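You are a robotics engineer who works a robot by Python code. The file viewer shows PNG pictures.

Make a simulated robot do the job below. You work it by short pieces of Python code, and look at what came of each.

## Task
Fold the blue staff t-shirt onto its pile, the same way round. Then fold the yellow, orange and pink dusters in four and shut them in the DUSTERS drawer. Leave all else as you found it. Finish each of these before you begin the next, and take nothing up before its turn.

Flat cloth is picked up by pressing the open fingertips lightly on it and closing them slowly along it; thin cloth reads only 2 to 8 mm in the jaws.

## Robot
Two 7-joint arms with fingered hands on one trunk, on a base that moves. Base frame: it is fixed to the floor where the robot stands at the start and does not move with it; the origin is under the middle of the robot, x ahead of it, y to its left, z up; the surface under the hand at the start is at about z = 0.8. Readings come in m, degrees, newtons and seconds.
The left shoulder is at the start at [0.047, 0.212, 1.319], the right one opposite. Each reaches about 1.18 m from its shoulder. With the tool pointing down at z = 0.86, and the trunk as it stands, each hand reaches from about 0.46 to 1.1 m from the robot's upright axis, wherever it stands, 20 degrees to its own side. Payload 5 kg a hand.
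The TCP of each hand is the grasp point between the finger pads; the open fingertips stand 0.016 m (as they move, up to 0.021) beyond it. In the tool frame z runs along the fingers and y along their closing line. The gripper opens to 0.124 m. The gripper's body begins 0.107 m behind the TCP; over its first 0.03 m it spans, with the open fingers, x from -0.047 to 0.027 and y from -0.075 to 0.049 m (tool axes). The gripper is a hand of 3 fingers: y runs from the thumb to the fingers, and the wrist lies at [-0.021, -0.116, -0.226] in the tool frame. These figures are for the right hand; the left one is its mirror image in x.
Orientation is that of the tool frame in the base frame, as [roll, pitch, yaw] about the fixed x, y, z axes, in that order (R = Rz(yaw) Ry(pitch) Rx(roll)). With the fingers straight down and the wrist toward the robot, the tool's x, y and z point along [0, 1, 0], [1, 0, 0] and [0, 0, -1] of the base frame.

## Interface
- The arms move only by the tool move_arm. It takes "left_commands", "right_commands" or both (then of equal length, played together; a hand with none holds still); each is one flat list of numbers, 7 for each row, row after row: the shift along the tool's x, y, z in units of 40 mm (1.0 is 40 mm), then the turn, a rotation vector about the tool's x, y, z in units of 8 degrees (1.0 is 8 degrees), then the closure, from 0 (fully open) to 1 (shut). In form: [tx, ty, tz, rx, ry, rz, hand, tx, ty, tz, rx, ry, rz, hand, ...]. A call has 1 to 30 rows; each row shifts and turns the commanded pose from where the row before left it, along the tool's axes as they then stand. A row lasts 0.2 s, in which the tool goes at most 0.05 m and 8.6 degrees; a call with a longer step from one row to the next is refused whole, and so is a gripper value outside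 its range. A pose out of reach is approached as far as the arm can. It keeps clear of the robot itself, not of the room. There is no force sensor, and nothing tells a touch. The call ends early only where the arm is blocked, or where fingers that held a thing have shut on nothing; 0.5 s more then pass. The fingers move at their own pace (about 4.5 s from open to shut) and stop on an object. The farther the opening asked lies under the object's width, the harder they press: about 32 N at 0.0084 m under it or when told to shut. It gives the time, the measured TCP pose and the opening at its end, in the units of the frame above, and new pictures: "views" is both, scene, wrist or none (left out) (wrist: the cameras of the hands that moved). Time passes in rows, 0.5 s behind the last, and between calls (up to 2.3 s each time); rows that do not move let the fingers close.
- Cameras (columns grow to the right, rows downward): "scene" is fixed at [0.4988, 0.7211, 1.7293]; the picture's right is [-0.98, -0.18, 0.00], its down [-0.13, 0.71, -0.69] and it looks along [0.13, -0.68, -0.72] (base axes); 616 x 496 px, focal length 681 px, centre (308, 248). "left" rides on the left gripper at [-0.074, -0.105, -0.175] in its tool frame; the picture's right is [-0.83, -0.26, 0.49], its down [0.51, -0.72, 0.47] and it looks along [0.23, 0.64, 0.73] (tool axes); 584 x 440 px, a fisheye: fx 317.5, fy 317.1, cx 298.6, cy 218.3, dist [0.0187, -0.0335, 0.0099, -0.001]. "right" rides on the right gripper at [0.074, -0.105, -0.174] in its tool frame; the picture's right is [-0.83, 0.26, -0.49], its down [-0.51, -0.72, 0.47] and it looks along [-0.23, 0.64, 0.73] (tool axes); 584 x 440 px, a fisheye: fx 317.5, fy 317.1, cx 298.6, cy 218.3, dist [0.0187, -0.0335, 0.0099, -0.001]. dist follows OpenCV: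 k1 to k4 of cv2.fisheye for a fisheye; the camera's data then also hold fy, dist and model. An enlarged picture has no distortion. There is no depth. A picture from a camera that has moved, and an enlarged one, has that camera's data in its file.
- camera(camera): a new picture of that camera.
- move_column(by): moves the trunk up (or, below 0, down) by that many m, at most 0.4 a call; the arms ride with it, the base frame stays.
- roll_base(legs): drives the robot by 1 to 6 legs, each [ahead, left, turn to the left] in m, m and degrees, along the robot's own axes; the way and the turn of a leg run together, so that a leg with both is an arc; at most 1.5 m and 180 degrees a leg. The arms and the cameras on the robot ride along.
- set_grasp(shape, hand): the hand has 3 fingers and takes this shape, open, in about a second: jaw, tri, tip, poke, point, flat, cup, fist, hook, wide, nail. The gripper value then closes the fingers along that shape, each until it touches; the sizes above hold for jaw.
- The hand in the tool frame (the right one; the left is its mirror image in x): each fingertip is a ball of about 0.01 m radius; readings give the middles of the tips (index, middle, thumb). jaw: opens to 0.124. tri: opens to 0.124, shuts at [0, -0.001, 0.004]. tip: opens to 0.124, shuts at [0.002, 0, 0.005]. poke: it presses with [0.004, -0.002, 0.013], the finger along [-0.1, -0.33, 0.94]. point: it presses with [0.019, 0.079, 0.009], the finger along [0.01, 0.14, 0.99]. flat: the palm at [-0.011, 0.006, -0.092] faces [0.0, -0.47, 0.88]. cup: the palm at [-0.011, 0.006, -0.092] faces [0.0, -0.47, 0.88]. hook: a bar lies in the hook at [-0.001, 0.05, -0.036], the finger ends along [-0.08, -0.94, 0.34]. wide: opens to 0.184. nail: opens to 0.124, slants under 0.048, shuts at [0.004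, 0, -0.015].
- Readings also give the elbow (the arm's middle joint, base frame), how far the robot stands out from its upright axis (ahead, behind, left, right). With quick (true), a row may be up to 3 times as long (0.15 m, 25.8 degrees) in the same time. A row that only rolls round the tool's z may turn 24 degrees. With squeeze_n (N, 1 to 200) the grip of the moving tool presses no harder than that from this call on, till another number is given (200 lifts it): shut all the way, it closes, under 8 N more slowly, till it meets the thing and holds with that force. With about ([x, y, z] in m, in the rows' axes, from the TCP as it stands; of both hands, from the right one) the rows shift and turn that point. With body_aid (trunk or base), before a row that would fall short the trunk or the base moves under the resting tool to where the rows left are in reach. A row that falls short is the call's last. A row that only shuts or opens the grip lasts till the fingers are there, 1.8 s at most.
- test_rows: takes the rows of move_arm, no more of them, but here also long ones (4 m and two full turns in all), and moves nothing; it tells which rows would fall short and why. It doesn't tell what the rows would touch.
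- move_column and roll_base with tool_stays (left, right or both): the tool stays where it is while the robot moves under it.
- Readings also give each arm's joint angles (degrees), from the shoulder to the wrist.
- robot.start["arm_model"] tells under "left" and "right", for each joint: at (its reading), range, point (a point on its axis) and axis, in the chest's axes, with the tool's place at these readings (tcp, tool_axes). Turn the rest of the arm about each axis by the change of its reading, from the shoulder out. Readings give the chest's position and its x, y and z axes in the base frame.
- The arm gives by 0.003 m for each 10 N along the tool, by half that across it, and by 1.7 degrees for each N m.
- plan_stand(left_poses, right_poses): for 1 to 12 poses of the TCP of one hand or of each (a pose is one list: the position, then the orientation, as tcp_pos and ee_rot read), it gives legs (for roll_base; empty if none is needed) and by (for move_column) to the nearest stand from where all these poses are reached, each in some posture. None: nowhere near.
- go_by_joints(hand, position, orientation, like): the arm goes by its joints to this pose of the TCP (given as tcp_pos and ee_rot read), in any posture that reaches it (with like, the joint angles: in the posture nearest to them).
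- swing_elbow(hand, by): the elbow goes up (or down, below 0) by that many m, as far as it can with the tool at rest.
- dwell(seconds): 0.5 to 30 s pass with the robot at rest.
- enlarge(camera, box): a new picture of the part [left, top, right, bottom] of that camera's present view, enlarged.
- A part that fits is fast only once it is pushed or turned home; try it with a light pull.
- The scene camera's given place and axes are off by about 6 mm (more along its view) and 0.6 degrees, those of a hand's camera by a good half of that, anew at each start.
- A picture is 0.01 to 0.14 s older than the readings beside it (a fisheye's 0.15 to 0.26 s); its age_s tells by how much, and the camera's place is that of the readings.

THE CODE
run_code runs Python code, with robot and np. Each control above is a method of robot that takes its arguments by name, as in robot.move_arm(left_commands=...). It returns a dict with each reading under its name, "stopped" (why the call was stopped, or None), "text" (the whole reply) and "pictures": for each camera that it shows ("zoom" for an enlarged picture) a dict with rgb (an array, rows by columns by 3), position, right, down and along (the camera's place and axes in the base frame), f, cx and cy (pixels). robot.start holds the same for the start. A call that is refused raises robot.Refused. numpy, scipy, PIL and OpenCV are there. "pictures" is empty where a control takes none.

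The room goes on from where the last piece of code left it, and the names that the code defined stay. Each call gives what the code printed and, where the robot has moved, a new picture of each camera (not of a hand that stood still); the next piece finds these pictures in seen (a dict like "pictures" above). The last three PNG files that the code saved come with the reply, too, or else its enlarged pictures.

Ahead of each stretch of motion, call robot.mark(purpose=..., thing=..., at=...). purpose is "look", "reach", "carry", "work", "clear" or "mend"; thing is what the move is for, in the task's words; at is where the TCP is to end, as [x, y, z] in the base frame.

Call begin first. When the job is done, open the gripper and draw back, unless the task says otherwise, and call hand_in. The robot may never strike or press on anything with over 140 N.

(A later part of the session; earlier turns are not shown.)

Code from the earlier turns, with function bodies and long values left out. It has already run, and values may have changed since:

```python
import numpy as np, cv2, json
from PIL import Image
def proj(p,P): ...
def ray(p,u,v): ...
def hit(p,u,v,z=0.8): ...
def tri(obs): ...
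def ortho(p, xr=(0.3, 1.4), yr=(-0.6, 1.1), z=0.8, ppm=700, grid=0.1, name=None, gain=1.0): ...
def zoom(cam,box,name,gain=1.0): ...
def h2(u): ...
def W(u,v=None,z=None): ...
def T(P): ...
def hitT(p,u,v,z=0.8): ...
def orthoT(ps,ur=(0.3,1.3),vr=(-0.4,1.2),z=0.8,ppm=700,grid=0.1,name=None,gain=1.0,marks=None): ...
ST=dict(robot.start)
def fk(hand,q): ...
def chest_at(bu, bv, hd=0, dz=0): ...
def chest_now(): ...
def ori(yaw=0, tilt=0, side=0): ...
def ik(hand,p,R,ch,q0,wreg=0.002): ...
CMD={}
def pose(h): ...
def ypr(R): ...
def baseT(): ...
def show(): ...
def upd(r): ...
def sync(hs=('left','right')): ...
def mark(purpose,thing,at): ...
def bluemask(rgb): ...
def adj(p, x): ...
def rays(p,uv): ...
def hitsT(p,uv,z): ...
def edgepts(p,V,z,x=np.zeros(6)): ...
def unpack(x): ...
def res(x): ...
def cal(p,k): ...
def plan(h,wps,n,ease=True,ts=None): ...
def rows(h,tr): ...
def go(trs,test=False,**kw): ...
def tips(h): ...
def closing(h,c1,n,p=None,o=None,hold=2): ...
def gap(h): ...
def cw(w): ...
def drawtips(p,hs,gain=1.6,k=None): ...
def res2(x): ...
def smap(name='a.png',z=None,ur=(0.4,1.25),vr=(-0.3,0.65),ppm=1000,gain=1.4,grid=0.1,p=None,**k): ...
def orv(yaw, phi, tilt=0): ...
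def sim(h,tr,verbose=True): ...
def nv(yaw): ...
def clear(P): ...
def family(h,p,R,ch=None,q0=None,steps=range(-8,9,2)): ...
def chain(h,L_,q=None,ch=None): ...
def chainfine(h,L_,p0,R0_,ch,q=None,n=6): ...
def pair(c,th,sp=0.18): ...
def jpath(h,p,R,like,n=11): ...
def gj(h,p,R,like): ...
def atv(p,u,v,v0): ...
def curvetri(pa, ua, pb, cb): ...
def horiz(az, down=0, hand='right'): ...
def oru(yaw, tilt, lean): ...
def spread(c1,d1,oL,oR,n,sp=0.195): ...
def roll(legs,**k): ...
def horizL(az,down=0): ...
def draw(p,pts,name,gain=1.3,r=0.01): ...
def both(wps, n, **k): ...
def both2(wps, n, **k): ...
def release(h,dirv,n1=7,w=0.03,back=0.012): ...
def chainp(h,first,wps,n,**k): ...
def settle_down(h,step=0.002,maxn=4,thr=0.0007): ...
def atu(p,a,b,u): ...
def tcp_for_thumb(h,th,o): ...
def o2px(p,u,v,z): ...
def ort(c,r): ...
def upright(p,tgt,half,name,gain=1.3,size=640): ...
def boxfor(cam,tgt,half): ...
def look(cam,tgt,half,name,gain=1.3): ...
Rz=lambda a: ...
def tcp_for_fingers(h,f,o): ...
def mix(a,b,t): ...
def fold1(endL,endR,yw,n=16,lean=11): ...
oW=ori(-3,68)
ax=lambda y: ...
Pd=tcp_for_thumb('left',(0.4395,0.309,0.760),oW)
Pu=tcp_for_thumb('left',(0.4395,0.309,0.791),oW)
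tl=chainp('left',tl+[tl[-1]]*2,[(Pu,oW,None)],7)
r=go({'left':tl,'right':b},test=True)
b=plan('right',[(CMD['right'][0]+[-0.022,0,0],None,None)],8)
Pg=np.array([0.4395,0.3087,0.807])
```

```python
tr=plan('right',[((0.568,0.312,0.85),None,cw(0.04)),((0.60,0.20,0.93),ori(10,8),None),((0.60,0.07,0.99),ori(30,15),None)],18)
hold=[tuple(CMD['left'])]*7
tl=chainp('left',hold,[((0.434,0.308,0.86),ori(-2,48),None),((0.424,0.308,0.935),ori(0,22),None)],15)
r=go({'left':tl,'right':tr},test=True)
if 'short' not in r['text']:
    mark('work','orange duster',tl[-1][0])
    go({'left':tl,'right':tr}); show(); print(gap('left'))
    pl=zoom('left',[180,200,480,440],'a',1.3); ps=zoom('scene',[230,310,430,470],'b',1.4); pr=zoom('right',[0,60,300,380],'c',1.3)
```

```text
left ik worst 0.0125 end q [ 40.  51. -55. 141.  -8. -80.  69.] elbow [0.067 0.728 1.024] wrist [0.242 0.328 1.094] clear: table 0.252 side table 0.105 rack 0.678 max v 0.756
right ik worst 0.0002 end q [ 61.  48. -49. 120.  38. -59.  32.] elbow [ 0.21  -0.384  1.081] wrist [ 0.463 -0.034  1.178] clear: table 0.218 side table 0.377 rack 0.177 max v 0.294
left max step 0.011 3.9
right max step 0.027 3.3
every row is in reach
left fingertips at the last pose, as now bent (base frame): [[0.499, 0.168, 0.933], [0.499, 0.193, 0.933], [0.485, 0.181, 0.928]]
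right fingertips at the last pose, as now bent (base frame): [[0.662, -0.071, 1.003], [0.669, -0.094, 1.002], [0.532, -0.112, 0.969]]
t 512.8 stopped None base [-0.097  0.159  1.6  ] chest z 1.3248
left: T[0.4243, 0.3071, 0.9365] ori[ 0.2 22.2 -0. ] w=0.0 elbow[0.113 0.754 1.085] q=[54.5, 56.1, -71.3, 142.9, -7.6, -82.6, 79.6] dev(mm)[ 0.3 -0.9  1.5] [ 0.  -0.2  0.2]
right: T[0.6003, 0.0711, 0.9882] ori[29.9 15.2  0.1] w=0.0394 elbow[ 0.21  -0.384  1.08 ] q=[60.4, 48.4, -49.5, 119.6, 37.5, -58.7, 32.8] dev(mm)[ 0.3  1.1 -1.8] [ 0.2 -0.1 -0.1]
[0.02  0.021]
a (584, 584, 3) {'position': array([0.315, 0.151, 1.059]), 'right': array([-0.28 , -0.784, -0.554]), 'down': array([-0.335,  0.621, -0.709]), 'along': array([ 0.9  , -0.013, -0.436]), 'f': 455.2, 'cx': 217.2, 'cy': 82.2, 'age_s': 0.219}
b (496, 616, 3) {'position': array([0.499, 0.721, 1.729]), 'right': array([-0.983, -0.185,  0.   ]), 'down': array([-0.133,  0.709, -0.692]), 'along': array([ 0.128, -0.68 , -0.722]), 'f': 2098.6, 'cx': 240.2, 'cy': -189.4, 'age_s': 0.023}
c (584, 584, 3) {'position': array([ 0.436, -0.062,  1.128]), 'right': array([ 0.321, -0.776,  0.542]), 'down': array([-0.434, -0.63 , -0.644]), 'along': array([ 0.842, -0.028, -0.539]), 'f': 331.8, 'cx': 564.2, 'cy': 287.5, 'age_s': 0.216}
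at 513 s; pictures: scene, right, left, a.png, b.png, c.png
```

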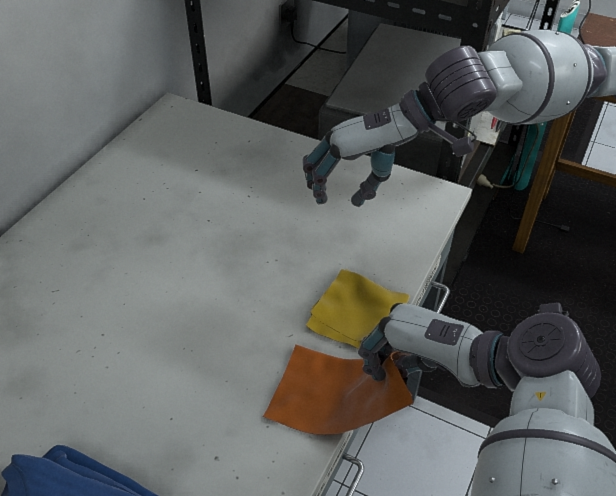

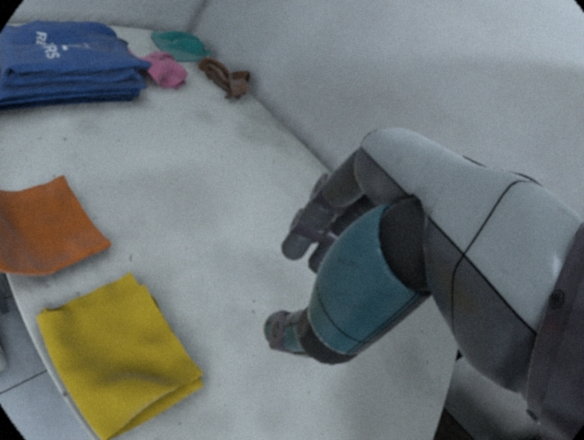

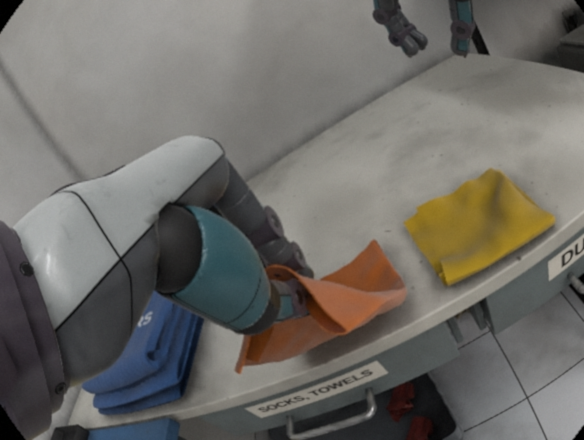

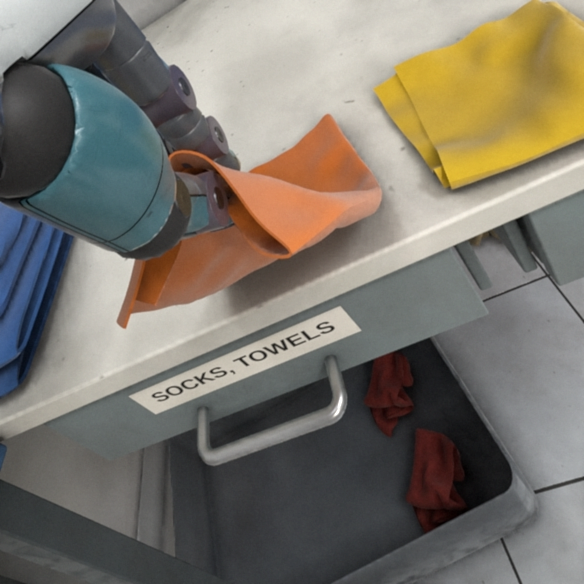

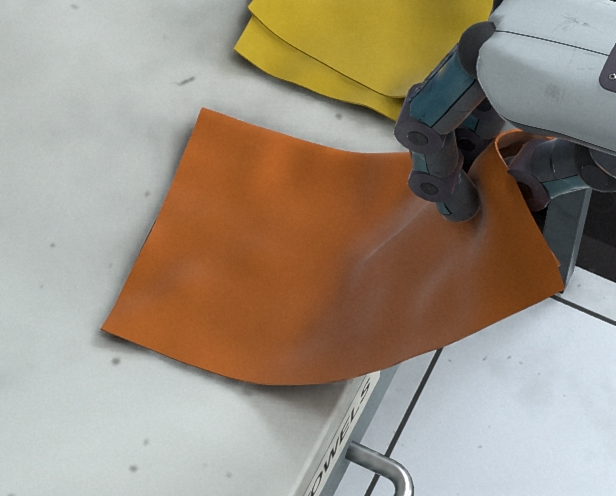

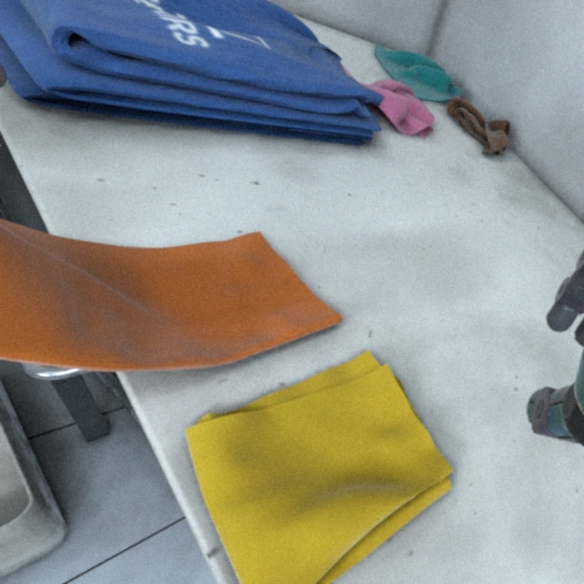

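```python
S=cal(ps,'scene'); a_=hitT(S,101,330,0.805); b_=hitT(S,203,108,0.806); print(a_,b_)
fe=(a_+b_)/2; ue=fe[0]-0.027+0.006; ve=fe[1]+0.004
tl=plan('left',[((0.424+(ue-0.424)*0.3,0.308,0.917),ori(0,10),None),((0.424+(ue-0.424)*0.66,(0.308+ve)/2,0.877),ori(0,-8),None),((ue-0.003,ve,0.834),ori(0,-20),None)],18)
r=go({'left':tl},test=True)
if 'short' not in r['text']:
    mark('work','orange duster',tl[-1][0])
    go({'left':tl}); show(); print(gap('left'))
    pl=zoom('left',[180,200,480,440],'a',1.3); ps=zoom('scene',[230,310,400,470],'b',1.4); pr=zoom('right',[0,130,160,300],'c',1.3)
```

```text
[0.572 0.389 0.805] [0.587 0.249 0.806]
left ik worst 0.0077 end q [ 66.  41. -61. 104.  46. -84.  52.] elbow [0.225 0.671 1.07 ] wrist [0.524 0.344 1.086] clear: table 0.281 side table 0.268 rack 0.644 max v 0.747
left max step 0.012 3.0
every row is in reach
left fingertips at the last pose, as now bent (base frame): [[0.625, 0.147, 0.828], [0.627, 0.172, 0.832], [0.612, 0.159, 0.835]]
t 516.8 stopped None base [-0.097  0.159  1.6  ] chest z 1.3245
left: T[0.5563, 0.3219, 0.8348] ori[ -0.  -19.8   0.2] w=0.0 elbow[0.233 0.677 1.089] q=[69.2, 42.2, -66.2, 103.8, 47.5, -81.8, 53.9] dev(mm)[ 1.  -0.7  0.8] [ 0.2 -0.2 -0.1]
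right: T[0.6003, 0.0712, 0.9883] ori[29.9 15.2  0.1] w=0.0394 elbow[ 0.21  -0.384  1.08 ] q=[60.5, 48.3, -49.5, 119.7, 37.5, -58.8, 32.9] dev(mm)[ 0.3  1.2 -1.7] [ 0.2 -0.1 -0.1]
[0.02  0.021]
a (584, 584, 3) {'position': array([0.565, 0.095, 1.035]), 'right': array([-0.625, -0.684, -0.377]), 'down': array([-0.667,  0.718, -0.198]), 'along': array([ 0.406,  0.128, -0.905]), 'f': 455.2, 'cx': 217.2, 'cy': 82.2, 'age_s': 0.23}
b (496, 616, 3) {'position': array([0.499, 0.721, 1.729]), 'right': array([-0.983, -0.185,  0.   ]), 'down': array([-0.133,  0.709, -0.692]), 'along': array([ 0.128, -0.68 , -0.722]), 'f': 2112.3, 'cx': 286.3, 'cy': -192.2, 'age_s': 0.045}
c (584, 584, 3) {'position': array([ 0.436, -0.062,  1.128]), 'right': array([ 0.321, -0.776,  0.542]), 'down': array([-0.434, -0.629, -0.644]), 'along': array([ 0.842, -0.028, -0.539]), 'f': 593.9, 'cx': 860.0, 'cy': 302.1, 'age_s': 0.237}
at 518 s; pictures: scene, left, a.png, b.png, c.png
```

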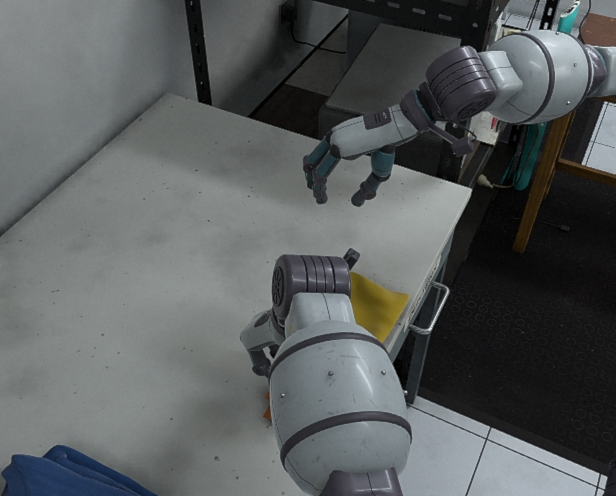

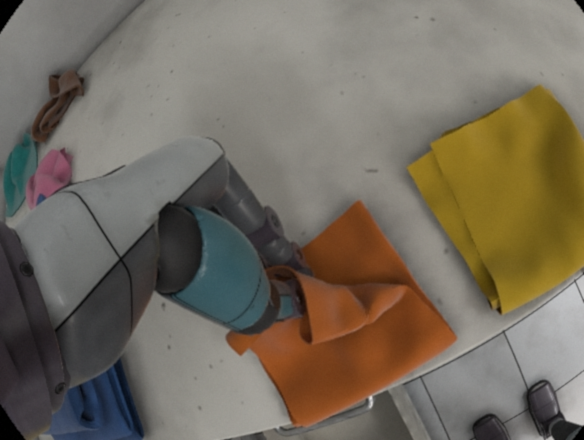

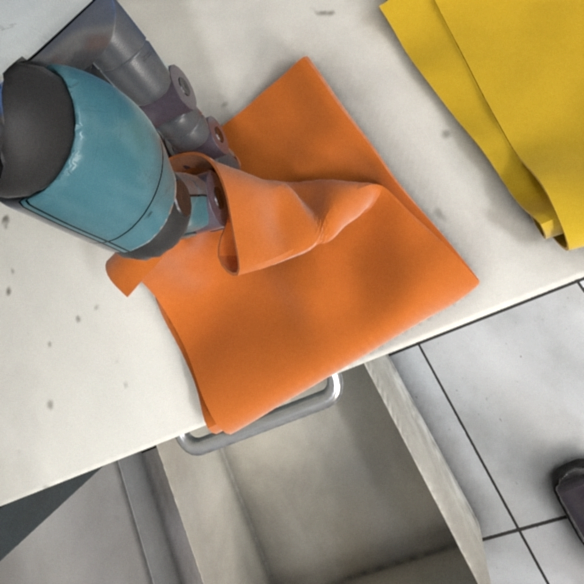

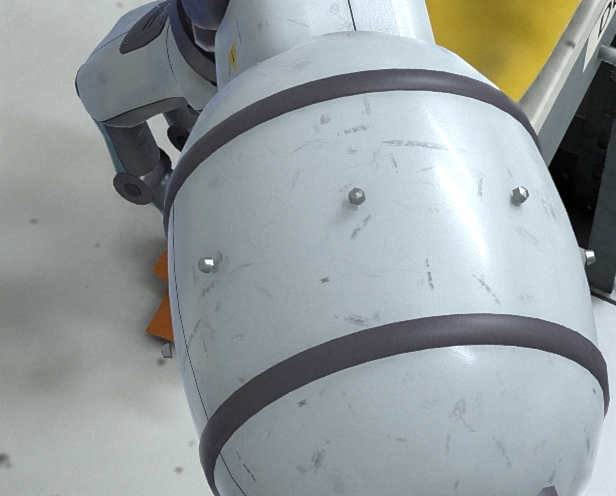

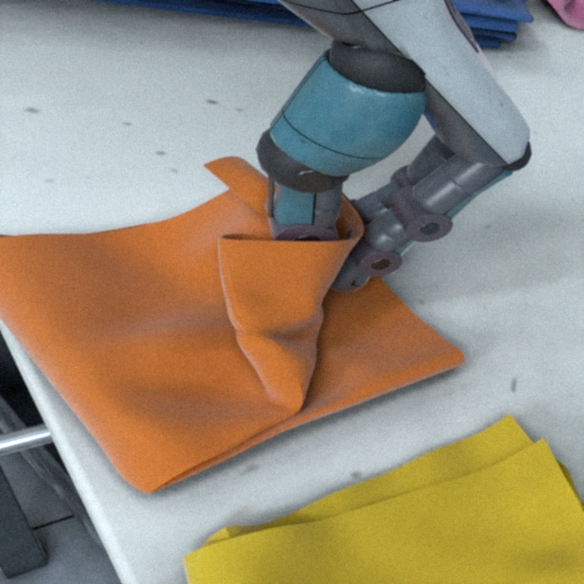

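```python
for t_ in (-60,-52,-45):
    tl=plan('left',[((0.547,0.322,0.858),ori(0,t_),None)],10)
    r=robot.test_rows(left_commands=rows('left',tl)); print(t_,r['text'][:200].replace('\n',' | ')); sim('left',tl)
    if 'short' not in r['text']: break
if 'short' not in r['text']:
    mark('mend','orange duster',tl[-1][0])
    go({'left':tl+[tl[-1]]*2}); show(); print(gap('left'))
    pl=zoom('left',[180,180,480,440],'a',1.3); pr=zoom('right',[0,110,160,300],'c',1.3)
```

```text
-60 every row is in reach | left fingertips at the last pose, as now bent (base frame): [[0.611, 0.151, 0.851], [0.617, 0.174, 0.857], [0.607, 0.16, 0.867]]
left ik worst 0.0 end q [  77.   29.  -66.   73.   76. -106.   39.] elbow [0.315 0.585 1.101] wrist [0.684 0.343 1.071] clear: table 0.271 side table 0.29 rack 0.648 max v 0.674
t 520.6 stopped None base [-0.097  0.159  1.6  ] chest z 1.3248
left: T[0.5481, 0.3214, 0.8597] ori[  0.4 -59.9   0.2] w=0.0 elbow[0.317 0.587 1.11 ] q=[78.3, 29.3, -68.5, 73.4, 77.6, -105.3, 39.7] dev(mm)[ 1.1 -0.6  1.7] [ 0.1 -0.1  0.2]
right: T[0.6001, 0.0714, 0.9885] ori[29.9 15.2  0.1] w=0.0394 elbow[ 0.21  -0.384  1.081] q=[60.4, 48.3, -49.6, 119.6, 37.5, -58.7, 32.9] dev(mm)[ 0.1  1.4 -1.5] [ 0.2 -0.1 -0.1]
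[0.02  0.021]
a (584, 584, 3) {'position': array([0.69 , 0.059, 1.038]), 'right': array([-0.761, -0.648, -0.022]), 'down': array([-0.604,  0.696,  0.388]), 'along': array([-0.237,  0.309, -0.921]), 'f': 455.2, 'cx': 217.2, 'cy': 98.5, 'age_s': 0.235}
c (584, 584, 3) {'position': array([ 0.436, -0.062,  1.128]), 'right': array([ 0.321, -0.776,  0.542]), 'down': array([-0.434, -0.629, -0.644]), 'along': array([ 0.842, -0.028, -0.539]), 'f': 572.3, 'cx': 850.3, 'cy': 333.5, 'age_s': 0.231}
at 521 s; pictures: scene, left, a.png, c.png
```

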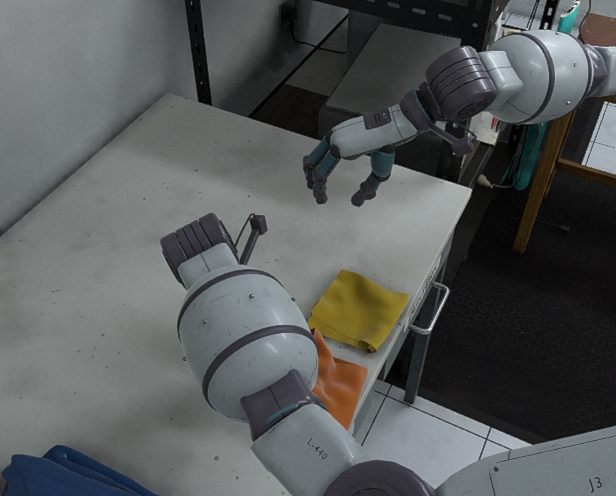

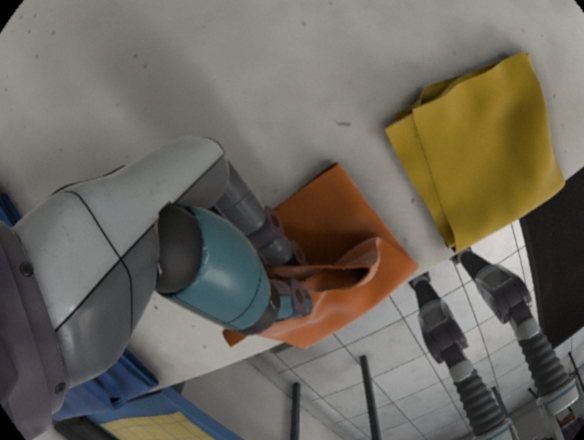

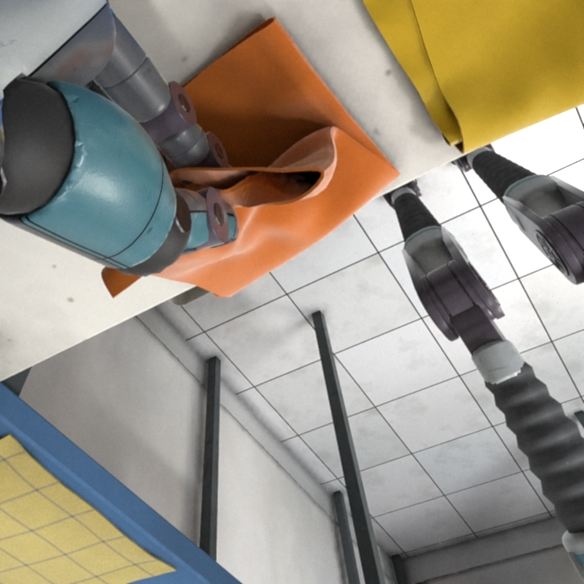

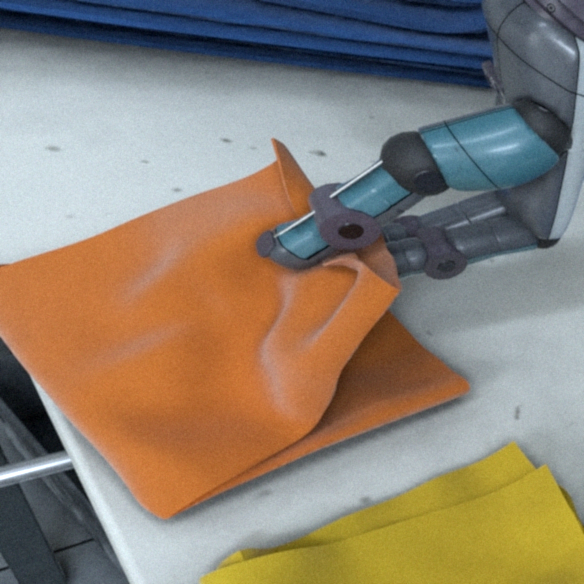

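```python
o=ori(0,-64)
a=plan('left',[((0.556,0.322,0.839),o,None)],6); p=a[-1][0]
a+=[(p+np.array([0.004,0,0.009])*(i+1)/6,o,cw(0.022)) for i in range(6)]
tl=chainp('left',a,[((0.61,0.322,0.848),o,None),((0.645,0.335,0.875),ori(0,-50),None),((0.66,0.42,0.96),ori(0,-15),None)],18,ts=[0.38,0.6,1])
r=go({'left':tl},test=True)
if 'short' not in r['text']:
    mark('clear','orange duster',tl[-1][0])
    go({'left':tl}); show()
    pl=zoom('left',[280,220,560,440],'a',1.3); pr=zoom('right',[0,130,160,300],'c',1.3)
```

```text
left ik worst 0.0002 end q [ 82.  47. -65.  95.  57. -80.  42.] elbow [0.253 0.706 1.171] wrist [0.607 0.441 1.208] clear: table 0.242 side table 0.297 rack 0.648 max v 0.706
left max step 0.018 5.9
every row is in reach
left fingertips at the last pose, as now bent (base frame): [[0.753, 0.212, 0.954], [0.754, 0.236, 0.958], [0.74, 0.224, 0.961]]
t 527.2 stopped None base [-0.097  0.159  1.6  ] chest z 1.3246
left: T[0.6604, 0.42, 0.962] ori[ -0.1 -15.    0.1] w=0.0238 elbow[0.256 0.708 1.178] q=[83.0, 46.9, -66.3, 94.9, 58.3, -79.1, 42.2] dev(mm)[0.4 0.  2. ] [ 0.1 -0.  -0.1]
right: T[0.5998, 0.0712, 0.9883] ori[29.9 15.2  0.1] w=0.0394 elbow[ 0.21  -0.384  1.08 ] q=[60.4, 48.4, -49.5, 119.6, 37.5, -58.7, 32.9] dev(mm)[-0.2  1.2 -1.7] [ 0.2 -0.1 -0.1]
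a (584, 584, 3) {'position': array([0.676, 0.166, 1.158]), 'right': array([-0.595, -0.692, -0.408]), 'down': array([-0.647,  0.714, -0.266]), 'along': array([ 0.476,  0.106, -0.873]), 'f': 380.0, 'cx': 26.4, 'cy': 54.1, 'age_s': 0.219}
c (584, 584, 3) {'position': array([ 0.436, -0.062,  1.128]), 'right': array([ 0.321, -0.777,  0.542]), 'down': array([-0.434, -0.629, -0.644]), 'along': array([ 0.842, -0.028, -0.539]), 'f': 593.9, 'cx': 860.0, 'cy': 302.1, 'age_s': 0.216}
at 527 s; pictures: scene, left, a.png, c.png
```

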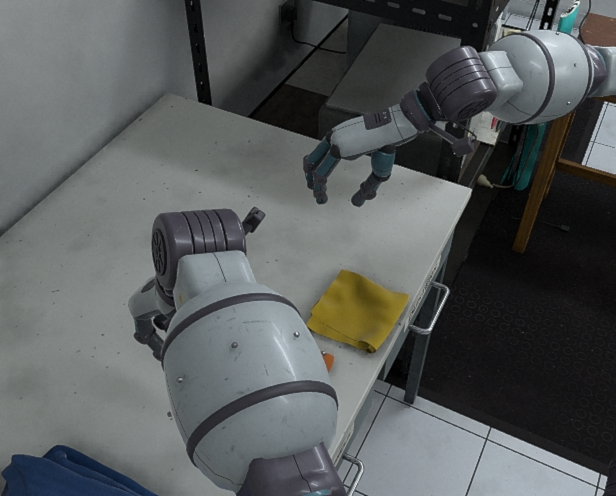

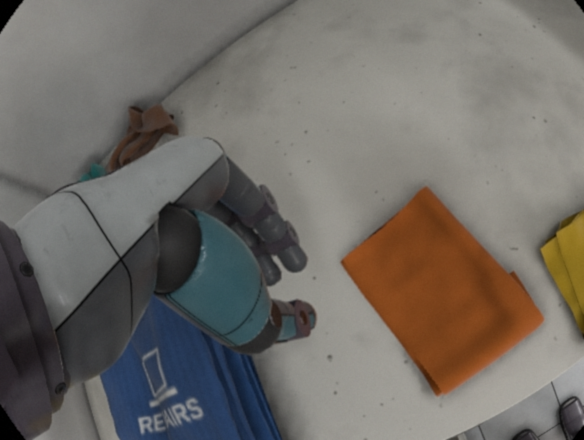

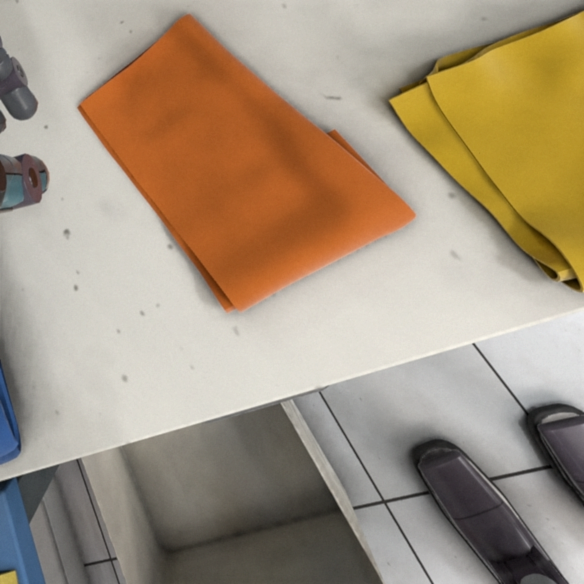

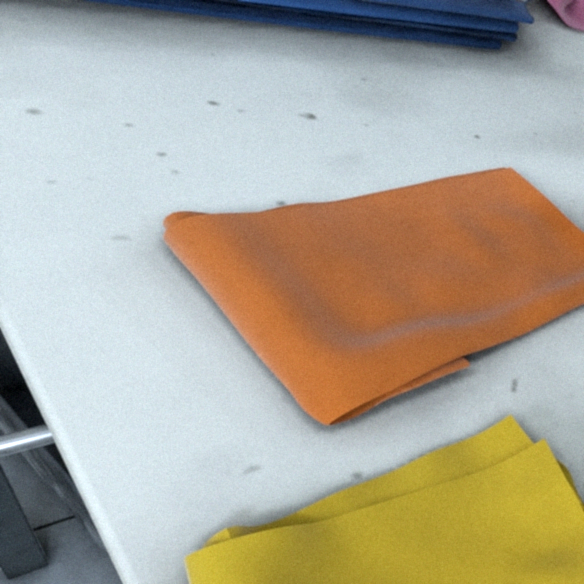

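```python
orthoT([cal(pl,'left')],ur=(0.4,0.75),vr=(0.15,0.5),z=0.806,ppm=1700,grid=0.05,name='a.png',gain=1.3)
L=cal(pl,'left'); R_=cal(pr,'right')
for n,a,b in (('crease right',(415,215),(329,424)),('crease left',(228,311),(166,220)),('lower end right',(335,130),(468,365)),('far left',(80,105),(511,168))):
    X,e=tri([(L,*a),(R_,*b)]); print(n,T(X),np.round(e,4),hitT(L,*a,0.806))
print(hitT(L,189,14,0.806))
```

```text
crease right [0.525 0.241 0.805] [0.002 0.002] [0.527 0.241 0.806]
crease left [0.513 0.38  0.808] [0.002 0.002] [0.514 0.379 0.806]
lower end right [0.59  0.247 0.808] [0.002 0.002] [0.592 0.246 0.806]
far left [0.703 0.409 0.801] [0.001 0.001] [0.702 0.408 0.806]
[0.726 0.279 0.806]
at 527 s; pictures: a.png
```

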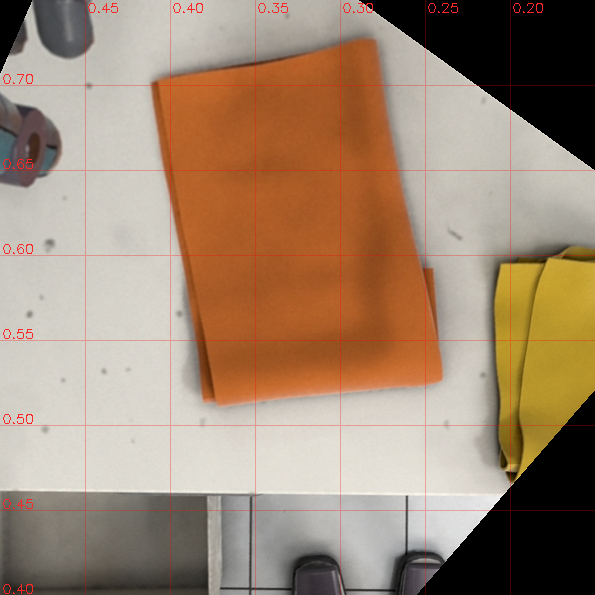

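```python
tl=plan('left',[((0.56,0.47,0.965),ori(-5,15),cw(0.05)),((0.38,0.47,0.89),ori(-5,55),None)],20)
o=ori(9,0.0); Pc=np.array([0.610,0.327,0.8115])
tr=plan('right',[((0.60,0.12,0.97),ori(25,10),0.0),((0.607,0.29,0.90),ori(12,2),None),(Pc+[0,0,0.03],o,None),(Pc,o,None)],28,ts=[0.3,0.68,0.86,1])
r=go({'left':tl,'right':tr},test=True)
if 'short' not in r['text']:
    mark('mend','orange duster',Pc)
    go({'left':tl,'right':tr}); show(); print(ST['right_fingertips'])
```

```text
left ik worst 0.0 end q [ 25.  77. -68. 129. -76. -65. 126.] elbow [-0.042  0.83   1.181] wrist [0.132 0.513 0.925] clear: table 0.316 side table 0.141 rack 0.752 max v 0.837
right ik worst 0.0002 end q [ 62.  11. -64.  91.  13. -80.  57.] elbow [ 0.296 -0.102  0.983] wrist [0.499 0.288 1.037] clear: table 0.214 side table 0.376 rack 0.177 max v 0.288
left max step 0.02 4.5
right max step 0.026 1.8
every row is in reach
left fingertips at the last pose, as now bent (base frame): [[0.507, 0.333, 0.905], [0.515, 0.355, 0.906], [0.486, 0.35, 0.871]]
right fingertips at the last pose, as now bent (base frame): [[0.707, 0.153, 0.805], [0.705, 0.129, 0.805], [0.647, 0.151, 0.806]]
t 533.7 stopped None base [-0.097  0.159  1.6  ] chest z 1.3242
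left: T[0.3806, 0.4694, 0.8909] ori[-4.7 55.  -0.3] w=0.0497 elbow[-0.039  0.83   1.181] q=[26.2, 77.1, -69.3, 129.6, -76.1, -65.6, 126.3] dev(mm)[ 0.6 -0.6  0.9] [-0.2  0.  -0. ]
right: T[0.6103, 0.329, 0.8137] ori[9.  0.4 0.2] w=0.1182 elbow[ 0.296 -0.101  0.982] q=[62.1, 11.0, -63.9, 90.7, 12.5, -79.5, 56.9] dev(mm)[0.3 2.  2.2] [ 0.3 -0.4 -0. ]
[[0.0087, 0.0695, 0.0041], [-0.0158, 0.0712, 0.004], [0.0003, -0.0717, 0.0017]]
at 534 s; pictures: scene, right, left
```

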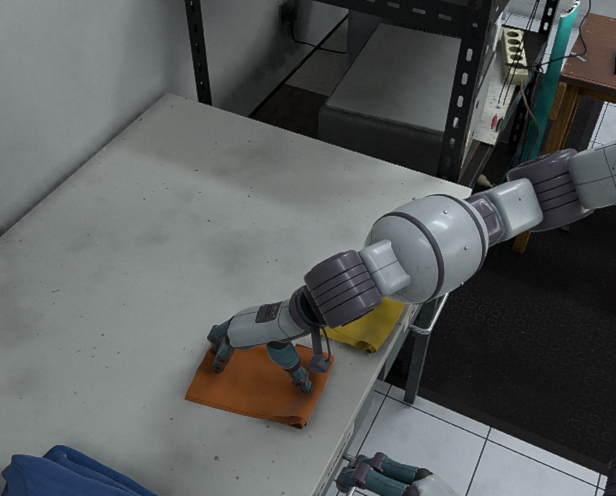

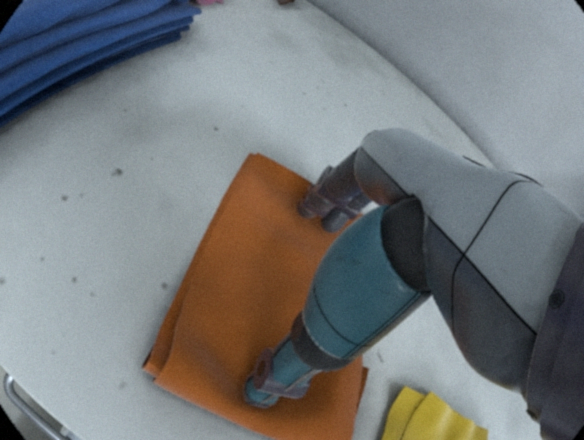

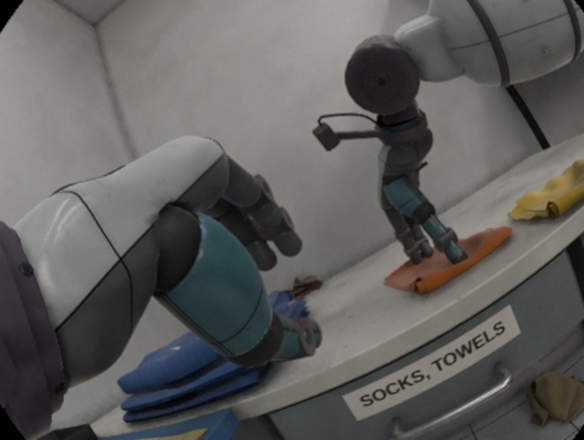

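```python
b=plan('right',[((0.545,0.315,0.8120),ori(2,0),None),((0.462,0.312,0.8118),ori(1,0),None)],18); b+=[b[-1]]*3
r=go({'right':b},test=True)
if 'short' not in r['text']:
    mark('mend','orange duster',b[-1][0]); go({'right':b}); show()
    pl=zoom('left',[360,200,584,440],'a',1.5); ps=zoom('scene',[250,330,430,496],'b',1.5)
```

```text
right ik worst 0.0001 end q [ 53.  14. -68. 110.   2. -96.  69.] elbow [ 0.235 -0.128  0.934] wrist [0.347 0.289 1.037] clear: table 0.214 side table 0.375 rack 0.278 max v 0.289
right max step 0.011 1.1
every row is in reach
right fingertips at the last pose, as now bent (base frame): [[0.601, 0.165, 0.806], [0.596, 0.14, 0.805], [0.462, 0.193, 0.808]]
t 538.1 stopped None base [-0.097  0.159  1.6  ] chest z 1.3245
left: T[0.3813, 0.4689, 0.8912] ori[-4.6 55.1 -0.3] w=0.0497 elbow[-0.039  0.83   1.181] q=[26.3, 77.0, -69.3, 129.5, -76.0, -65.5, 126.2] dev(mm)[ 1.3 -1.1  1.2] [-0.2 -0.1  0.1]
right: T[0.4638, 0.313, 0.8138] ori[ 1.1  1.1 -0. ] w=0.1198 elbow[ 0.236 -0.127  0.935] q=[53.0, 14.0, -68.3, 109.8, 1.4, -95.8, 69.6] dev(mm)[1.8 1.  2. ] [ 0.  -1.1  0.1]
a (584, 584, 3) {'position': array([0.28 , 0.349, 0.906]), 'right': array([-0.06 , -0.868, -0.493]), 'down': array([ 0.154,  0.48 , -0.864]), 'along': array([ 0.986, -0.128,  0.104]), 'f': 262.4, 'cx': 21.2, 'cy': 21.2, 'age_s': 0.227}
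b (496, 616, 3) {'position': array([0.499, 0.721, 1.729]), 'right': array([-0.983, -0.185,  0.   ]), 'down': array([-0.133,  0.709, -0.692]), 'along': array([ 0.128, -0.68 , -0.722]), 'f': 2035.9, 'cx': 212.4, 'cy': -245.0, 'age_s': 0.031}
at 538 s; pictures: scene, right, a.png, b.png
```

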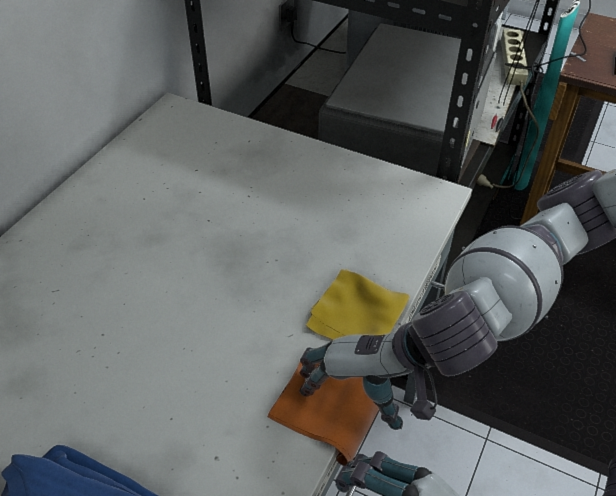

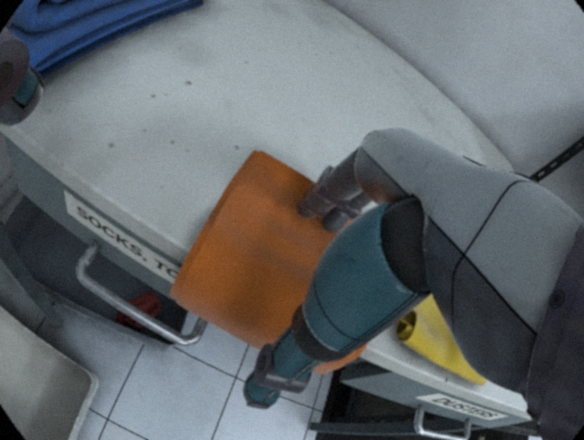

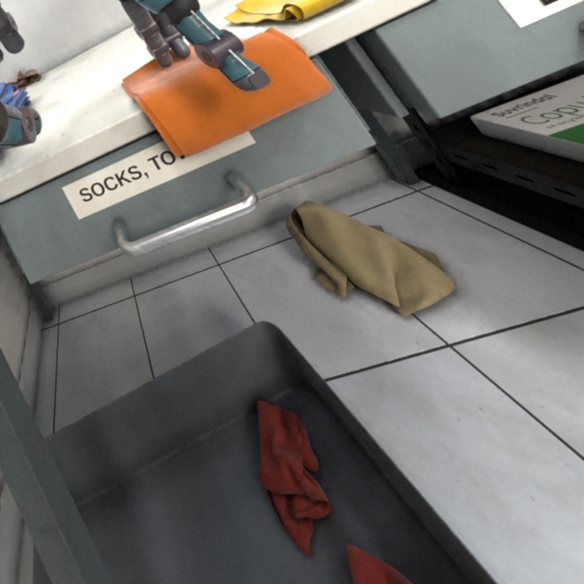

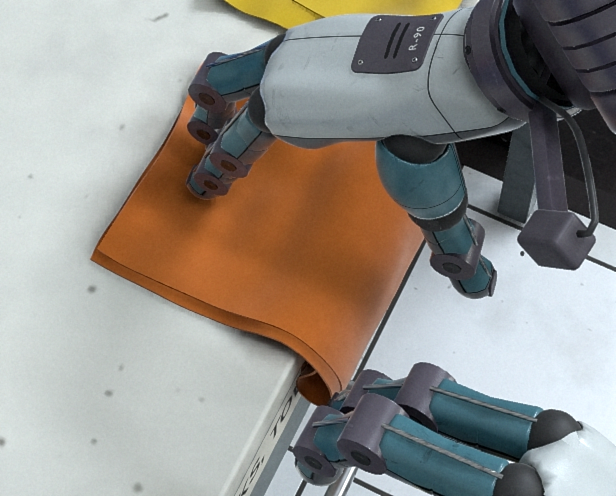

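```python
pl=zoom('left',[410,250,490,350],'a',1.5); ps=zoom('scene',[265,395,365,475],'b',1.7); pr=zoom('right',[150,130,400,400],'c',1.6)
```

```text
a (584, 584, 3) {'position': array([0.28 , 0.349, 0.906]), 'right': array([-0.06 , -0.868, -0.493]), 'down': array([ 0.154,  0.48 , -0.864]), 'along': array([ 0.986, -0.128,  0.104]), 'f': 1445.9, 'cx': -506.7, 'cy': -151.4, 'age_s': 0.227}
b (496, 616, 3) {'position': array([0.499, 0.721, 1.729]), 'right': array([-0.983, -0.185,  0.   ]), 'down': array([-0.133,  0.709, -0.692]), 'along': array([ 0.128, -0.68 , -0.722]), 'f': 4197.3, 'cx': 264.9, 'cy': -903.9, 'age_s': 0.031}
c (584, 584, 3) {'position': array([0.447, 0.272, 0.985]), 'right': array([ 0.033, -0.867,  0.498]), 'down': array([-0.819, -0.308, -0.483]), 'along': array([ 0.572, -0.392, -0.72 ]), 'f': 576.1, 'cx': 350.1, 'cy': 177.7, 'age_s': 0.224}
at 538 s; pictures: a.png, b.png, c.png
```

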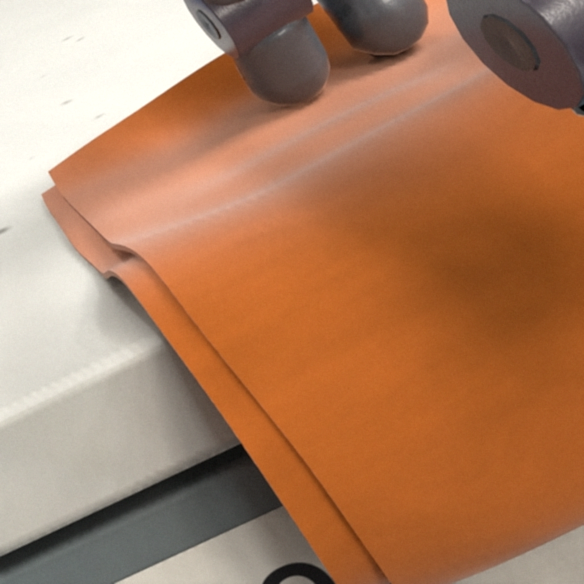

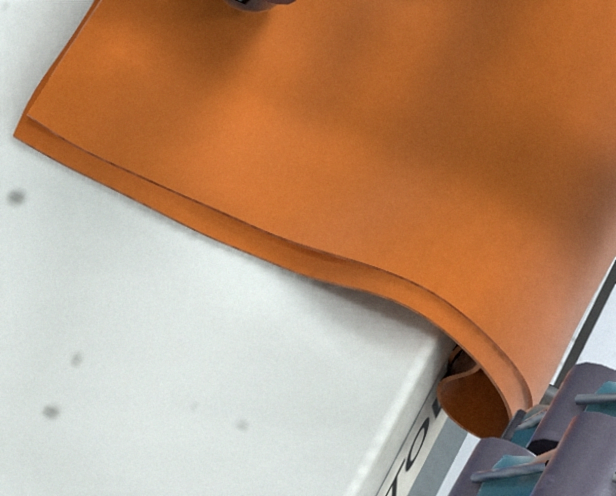

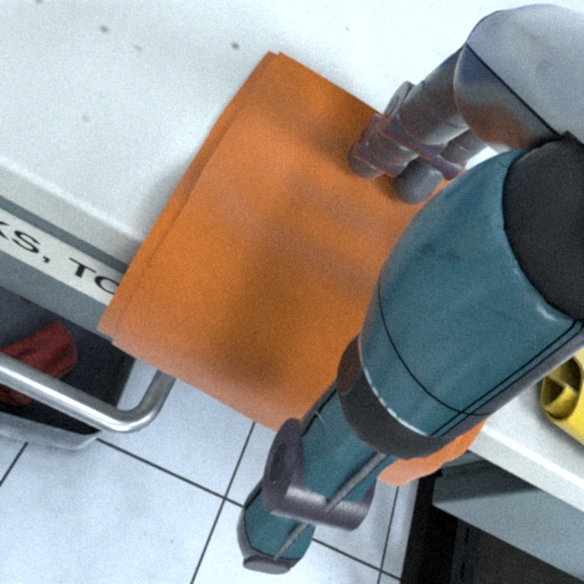

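```python
b=plan('right',[((0.424,0.312,0.8118),ori(1,0),None)],6); b+=[b[-1]]*5
r=go({'right':b},test=True)
if 'short' not in r['text']:
    mark('mend','orange duster',b[-1][0]); go({'right':b}); show()
    pl=zoom('left',[360,200,584,440],'a',1.5); ps=zoom('scene',[270,370,410,496],'b',1.6)
```

```text
right ik worst 0.0001 end q [ 51.  14. -70. 114.   0. -99.  71.] elbow [ 0.22  -0.131  0.925] wrist [0.309 0.289 1.037] clear: table 0.239 side table 0.376 rack 0.308 max v 0.289
right max step 0.008 0.0
every row is in reach
right fingertips at the last pose, as now bent (base frame): [[0.565, 0.175, 0.806], [0.56, 0.15, 0.805], [0.424, 0.203, 0.808]]
t 540.4 stopped None base [-0.097  0.159  1.6  ] chest z 1.3245
left: T[0.3814, 0.4691, 0.8911] ori[-4.7 55.  -0.3] w=0.0497 elbow[-0.039  0.83   1.181] q=[26.3, 77.0, -69.3, 129.5, -76.0, -65.5, 126.2] dev(mm)[ 1.4 -0.9  1.1] [-0.2  0.  -0. ]
right: T[0.4258, 0.3139, 0.8138] ori[1.3 1.1 0. ] w=0.1198 elbow[ 0.219 -0.13   0.924] q=[50.7, 14.3, -69.7, 113.7, -1.1, -98.5, 70.6] dev(mm)[1.8 1.9 2. ] [ 0.  -1.1  0.3]
a (584, 584, 3) {'position': array([0.28 , 0.349, 0.906]), 'right': array([-0.06 , -0.868, -0.493]), 'down': array([ 0.153,  0.48 , -0.864]), 'along': array([ 0.986, -0.128,  0.104]), 'f': 262.4, 'cx': 21.2, 'cy': 21.2, 'age_s': 0.222}
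b (496, 616, 3) {'position': array([0.499, 0.721, 1.729]), 'right': array([-0.983, -0.185,  0.   ]), 'down': array([-0.133,  0.709, -0.692]), 'along': array([ 0.128, -0.68 , -0.722]), 'f': 2682.2, 'cx': 182.0, 'cy': -480.3, 'age_s': 0.025}
at 540 s; pictures: scene, right, a.png, b.png
```

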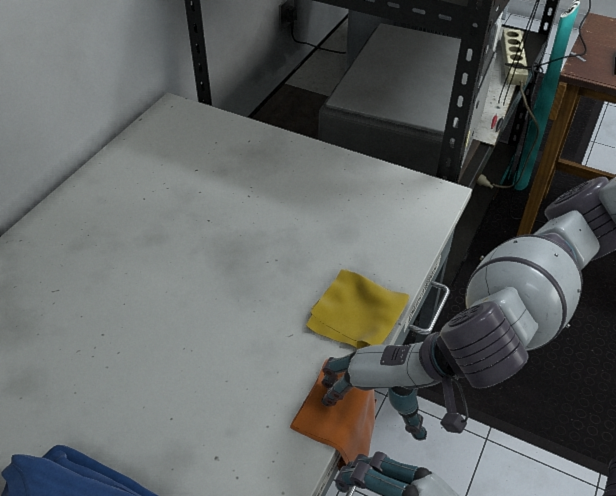

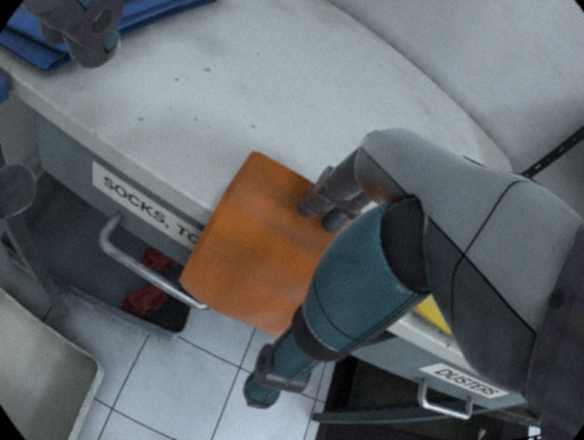

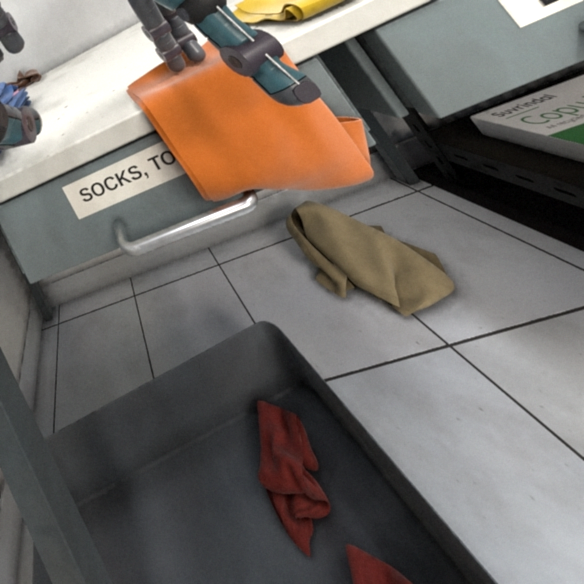

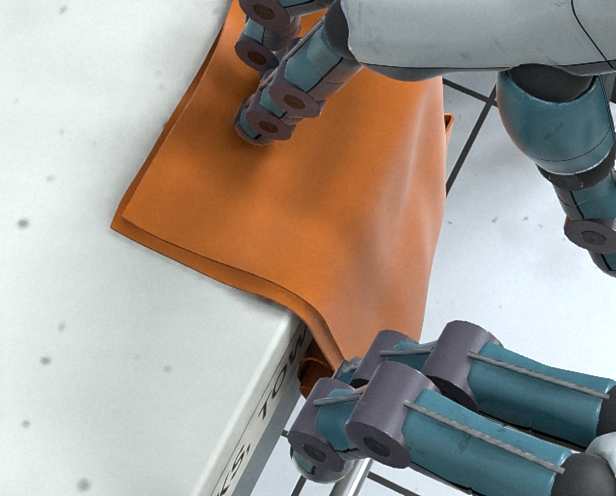

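```python
import inspect
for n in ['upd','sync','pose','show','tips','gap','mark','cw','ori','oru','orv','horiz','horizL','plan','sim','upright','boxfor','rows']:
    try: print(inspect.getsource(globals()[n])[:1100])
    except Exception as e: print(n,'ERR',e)
show()
pl=robot.camera(camera='left')['pictures']['left']; pr=robot.camera(camera='right')['pictures']['right']; ps=robot.camera(camera='scene')['pictures']['scene']
Image.fromarray(pl['rgb']).save('l.png'); Image.fromarray(pr['rgb']).save('r.png'); Image.fromarray(ps['rgb']).save('s.png')
```

```text
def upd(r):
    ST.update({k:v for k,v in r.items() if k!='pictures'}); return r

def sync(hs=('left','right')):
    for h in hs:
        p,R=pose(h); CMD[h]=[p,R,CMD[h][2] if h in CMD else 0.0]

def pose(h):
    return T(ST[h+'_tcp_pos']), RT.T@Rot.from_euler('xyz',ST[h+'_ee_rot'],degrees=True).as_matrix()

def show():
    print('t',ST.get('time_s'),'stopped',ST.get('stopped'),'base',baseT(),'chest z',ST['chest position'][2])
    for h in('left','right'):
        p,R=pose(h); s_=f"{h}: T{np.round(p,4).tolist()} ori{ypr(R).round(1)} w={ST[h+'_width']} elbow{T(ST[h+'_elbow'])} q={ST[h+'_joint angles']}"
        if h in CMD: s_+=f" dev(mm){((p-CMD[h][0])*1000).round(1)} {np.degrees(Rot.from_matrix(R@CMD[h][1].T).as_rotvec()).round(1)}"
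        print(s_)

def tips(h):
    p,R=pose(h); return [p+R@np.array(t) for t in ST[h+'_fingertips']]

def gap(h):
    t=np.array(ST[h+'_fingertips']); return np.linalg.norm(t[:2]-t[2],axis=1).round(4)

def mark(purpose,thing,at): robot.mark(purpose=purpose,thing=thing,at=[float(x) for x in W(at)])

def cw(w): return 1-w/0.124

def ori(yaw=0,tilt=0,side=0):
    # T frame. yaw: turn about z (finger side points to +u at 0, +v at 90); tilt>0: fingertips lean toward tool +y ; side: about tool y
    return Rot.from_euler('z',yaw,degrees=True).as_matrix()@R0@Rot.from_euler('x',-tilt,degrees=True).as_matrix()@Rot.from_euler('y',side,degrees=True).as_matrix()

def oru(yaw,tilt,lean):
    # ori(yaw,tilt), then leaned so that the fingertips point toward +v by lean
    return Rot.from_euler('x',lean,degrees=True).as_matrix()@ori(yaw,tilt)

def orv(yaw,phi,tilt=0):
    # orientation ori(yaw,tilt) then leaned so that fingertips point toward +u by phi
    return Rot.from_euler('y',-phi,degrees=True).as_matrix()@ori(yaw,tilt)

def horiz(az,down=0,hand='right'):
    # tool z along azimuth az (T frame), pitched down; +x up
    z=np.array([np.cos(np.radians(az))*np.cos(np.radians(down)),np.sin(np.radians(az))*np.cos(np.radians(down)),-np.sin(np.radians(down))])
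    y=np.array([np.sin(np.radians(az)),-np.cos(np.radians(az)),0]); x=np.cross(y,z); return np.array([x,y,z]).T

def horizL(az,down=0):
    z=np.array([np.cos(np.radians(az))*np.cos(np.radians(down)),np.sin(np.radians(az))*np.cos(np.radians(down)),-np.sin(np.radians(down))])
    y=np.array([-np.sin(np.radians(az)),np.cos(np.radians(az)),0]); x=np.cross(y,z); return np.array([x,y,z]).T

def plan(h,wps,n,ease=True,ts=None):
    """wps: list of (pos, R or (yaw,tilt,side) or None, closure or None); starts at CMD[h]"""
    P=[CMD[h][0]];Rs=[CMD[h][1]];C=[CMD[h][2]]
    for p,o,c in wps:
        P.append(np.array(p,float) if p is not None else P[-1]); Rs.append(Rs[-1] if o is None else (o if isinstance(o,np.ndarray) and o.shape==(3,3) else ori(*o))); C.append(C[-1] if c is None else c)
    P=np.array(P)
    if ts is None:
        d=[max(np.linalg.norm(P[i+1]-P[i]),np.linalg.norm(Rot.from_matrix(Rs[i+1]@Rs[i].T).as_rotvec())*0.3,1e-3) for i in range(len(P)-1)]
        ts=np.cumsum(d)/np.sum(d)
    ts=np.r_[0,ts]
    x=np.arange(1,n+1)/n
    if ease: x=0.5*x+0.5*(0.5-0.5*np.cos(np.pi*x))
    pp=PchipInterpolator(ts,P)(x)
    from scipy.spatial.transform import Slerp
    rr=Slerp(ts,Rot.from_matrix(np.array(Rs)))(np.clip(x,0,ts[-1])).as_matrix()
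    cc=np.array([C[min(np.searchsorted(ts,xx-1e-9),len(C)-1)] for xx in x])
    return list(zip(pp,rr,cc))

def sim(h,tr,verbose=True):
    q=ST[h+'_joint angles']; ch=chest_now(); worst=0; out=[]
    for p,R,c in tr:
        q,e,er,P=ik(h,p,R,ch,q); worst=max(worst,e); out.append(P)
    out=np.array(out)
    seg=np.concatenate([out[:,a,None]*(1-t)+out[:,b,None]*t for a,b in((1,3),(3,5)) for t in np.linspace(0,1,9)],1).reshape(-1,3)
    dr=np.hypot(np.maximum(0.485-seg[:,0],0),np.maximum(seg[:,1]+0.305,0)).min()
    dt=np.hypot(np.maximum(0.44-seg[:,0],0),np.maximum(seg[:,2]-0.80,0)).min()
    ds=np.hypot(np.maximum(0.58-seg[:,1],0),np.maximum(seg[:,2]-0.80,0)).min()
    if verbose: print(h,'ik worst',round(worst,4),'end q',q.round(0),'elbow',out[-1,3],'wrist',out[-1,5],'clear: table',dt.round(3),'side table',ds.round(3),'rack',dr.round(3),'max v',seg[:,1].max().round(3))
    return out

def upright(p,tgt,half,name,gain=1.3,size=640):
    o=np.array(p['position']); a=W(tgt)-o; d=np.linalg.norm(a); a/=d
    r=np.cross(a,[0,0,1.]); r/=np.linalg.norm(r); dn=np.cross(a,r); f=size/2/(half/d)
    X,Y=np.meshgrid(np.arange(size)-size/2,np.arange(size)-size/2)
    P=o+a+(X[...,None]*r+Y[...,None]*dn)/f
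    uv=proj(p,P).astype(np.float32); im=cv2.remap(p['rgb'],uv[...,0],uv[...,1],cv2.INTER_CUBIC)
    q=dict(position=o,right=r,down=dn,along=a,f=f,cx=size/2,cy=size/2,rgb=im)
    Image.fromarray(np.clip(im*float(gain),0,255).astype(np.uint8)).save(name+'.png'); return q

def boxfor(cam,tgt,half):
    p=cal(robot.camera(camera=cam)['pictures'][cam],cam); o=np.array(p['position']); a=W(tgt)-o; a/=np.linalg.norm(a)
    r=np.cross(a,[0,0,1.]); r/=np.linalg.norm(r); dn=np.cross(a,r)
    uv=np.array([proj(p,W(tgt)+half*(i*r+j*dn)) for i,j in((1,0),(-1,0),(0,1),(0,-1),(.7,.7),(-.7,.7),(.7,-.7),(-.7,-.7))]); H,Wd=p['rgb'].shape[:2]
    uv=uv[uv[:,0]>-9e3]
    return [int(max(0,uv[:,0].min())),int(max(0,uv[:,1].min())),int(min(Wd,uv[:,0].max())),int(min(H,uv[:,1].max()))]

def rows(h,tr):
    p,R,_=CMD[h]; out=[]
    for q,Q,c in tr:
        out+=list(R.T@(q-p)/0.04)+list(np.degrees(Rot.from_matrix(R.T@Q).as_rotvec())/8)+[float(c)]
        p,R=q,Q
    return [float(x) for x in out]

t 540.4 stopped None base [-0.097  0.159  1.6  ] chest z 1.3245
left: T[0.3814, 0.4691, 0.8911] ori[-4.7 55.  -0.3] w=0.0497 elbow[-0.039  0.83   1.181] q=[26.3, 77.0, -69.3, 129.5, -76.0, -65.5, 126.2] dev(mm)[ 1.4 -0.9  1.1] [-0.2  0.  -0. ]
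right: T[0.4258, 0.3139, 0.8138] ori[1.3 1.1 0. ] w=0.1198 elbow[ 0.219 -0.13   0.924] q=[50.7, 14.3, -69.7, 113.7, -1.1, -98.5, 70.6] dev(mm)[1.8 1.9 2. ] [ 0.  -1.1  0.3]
at 540 s; pictures: l.png, r.png, s.png
```

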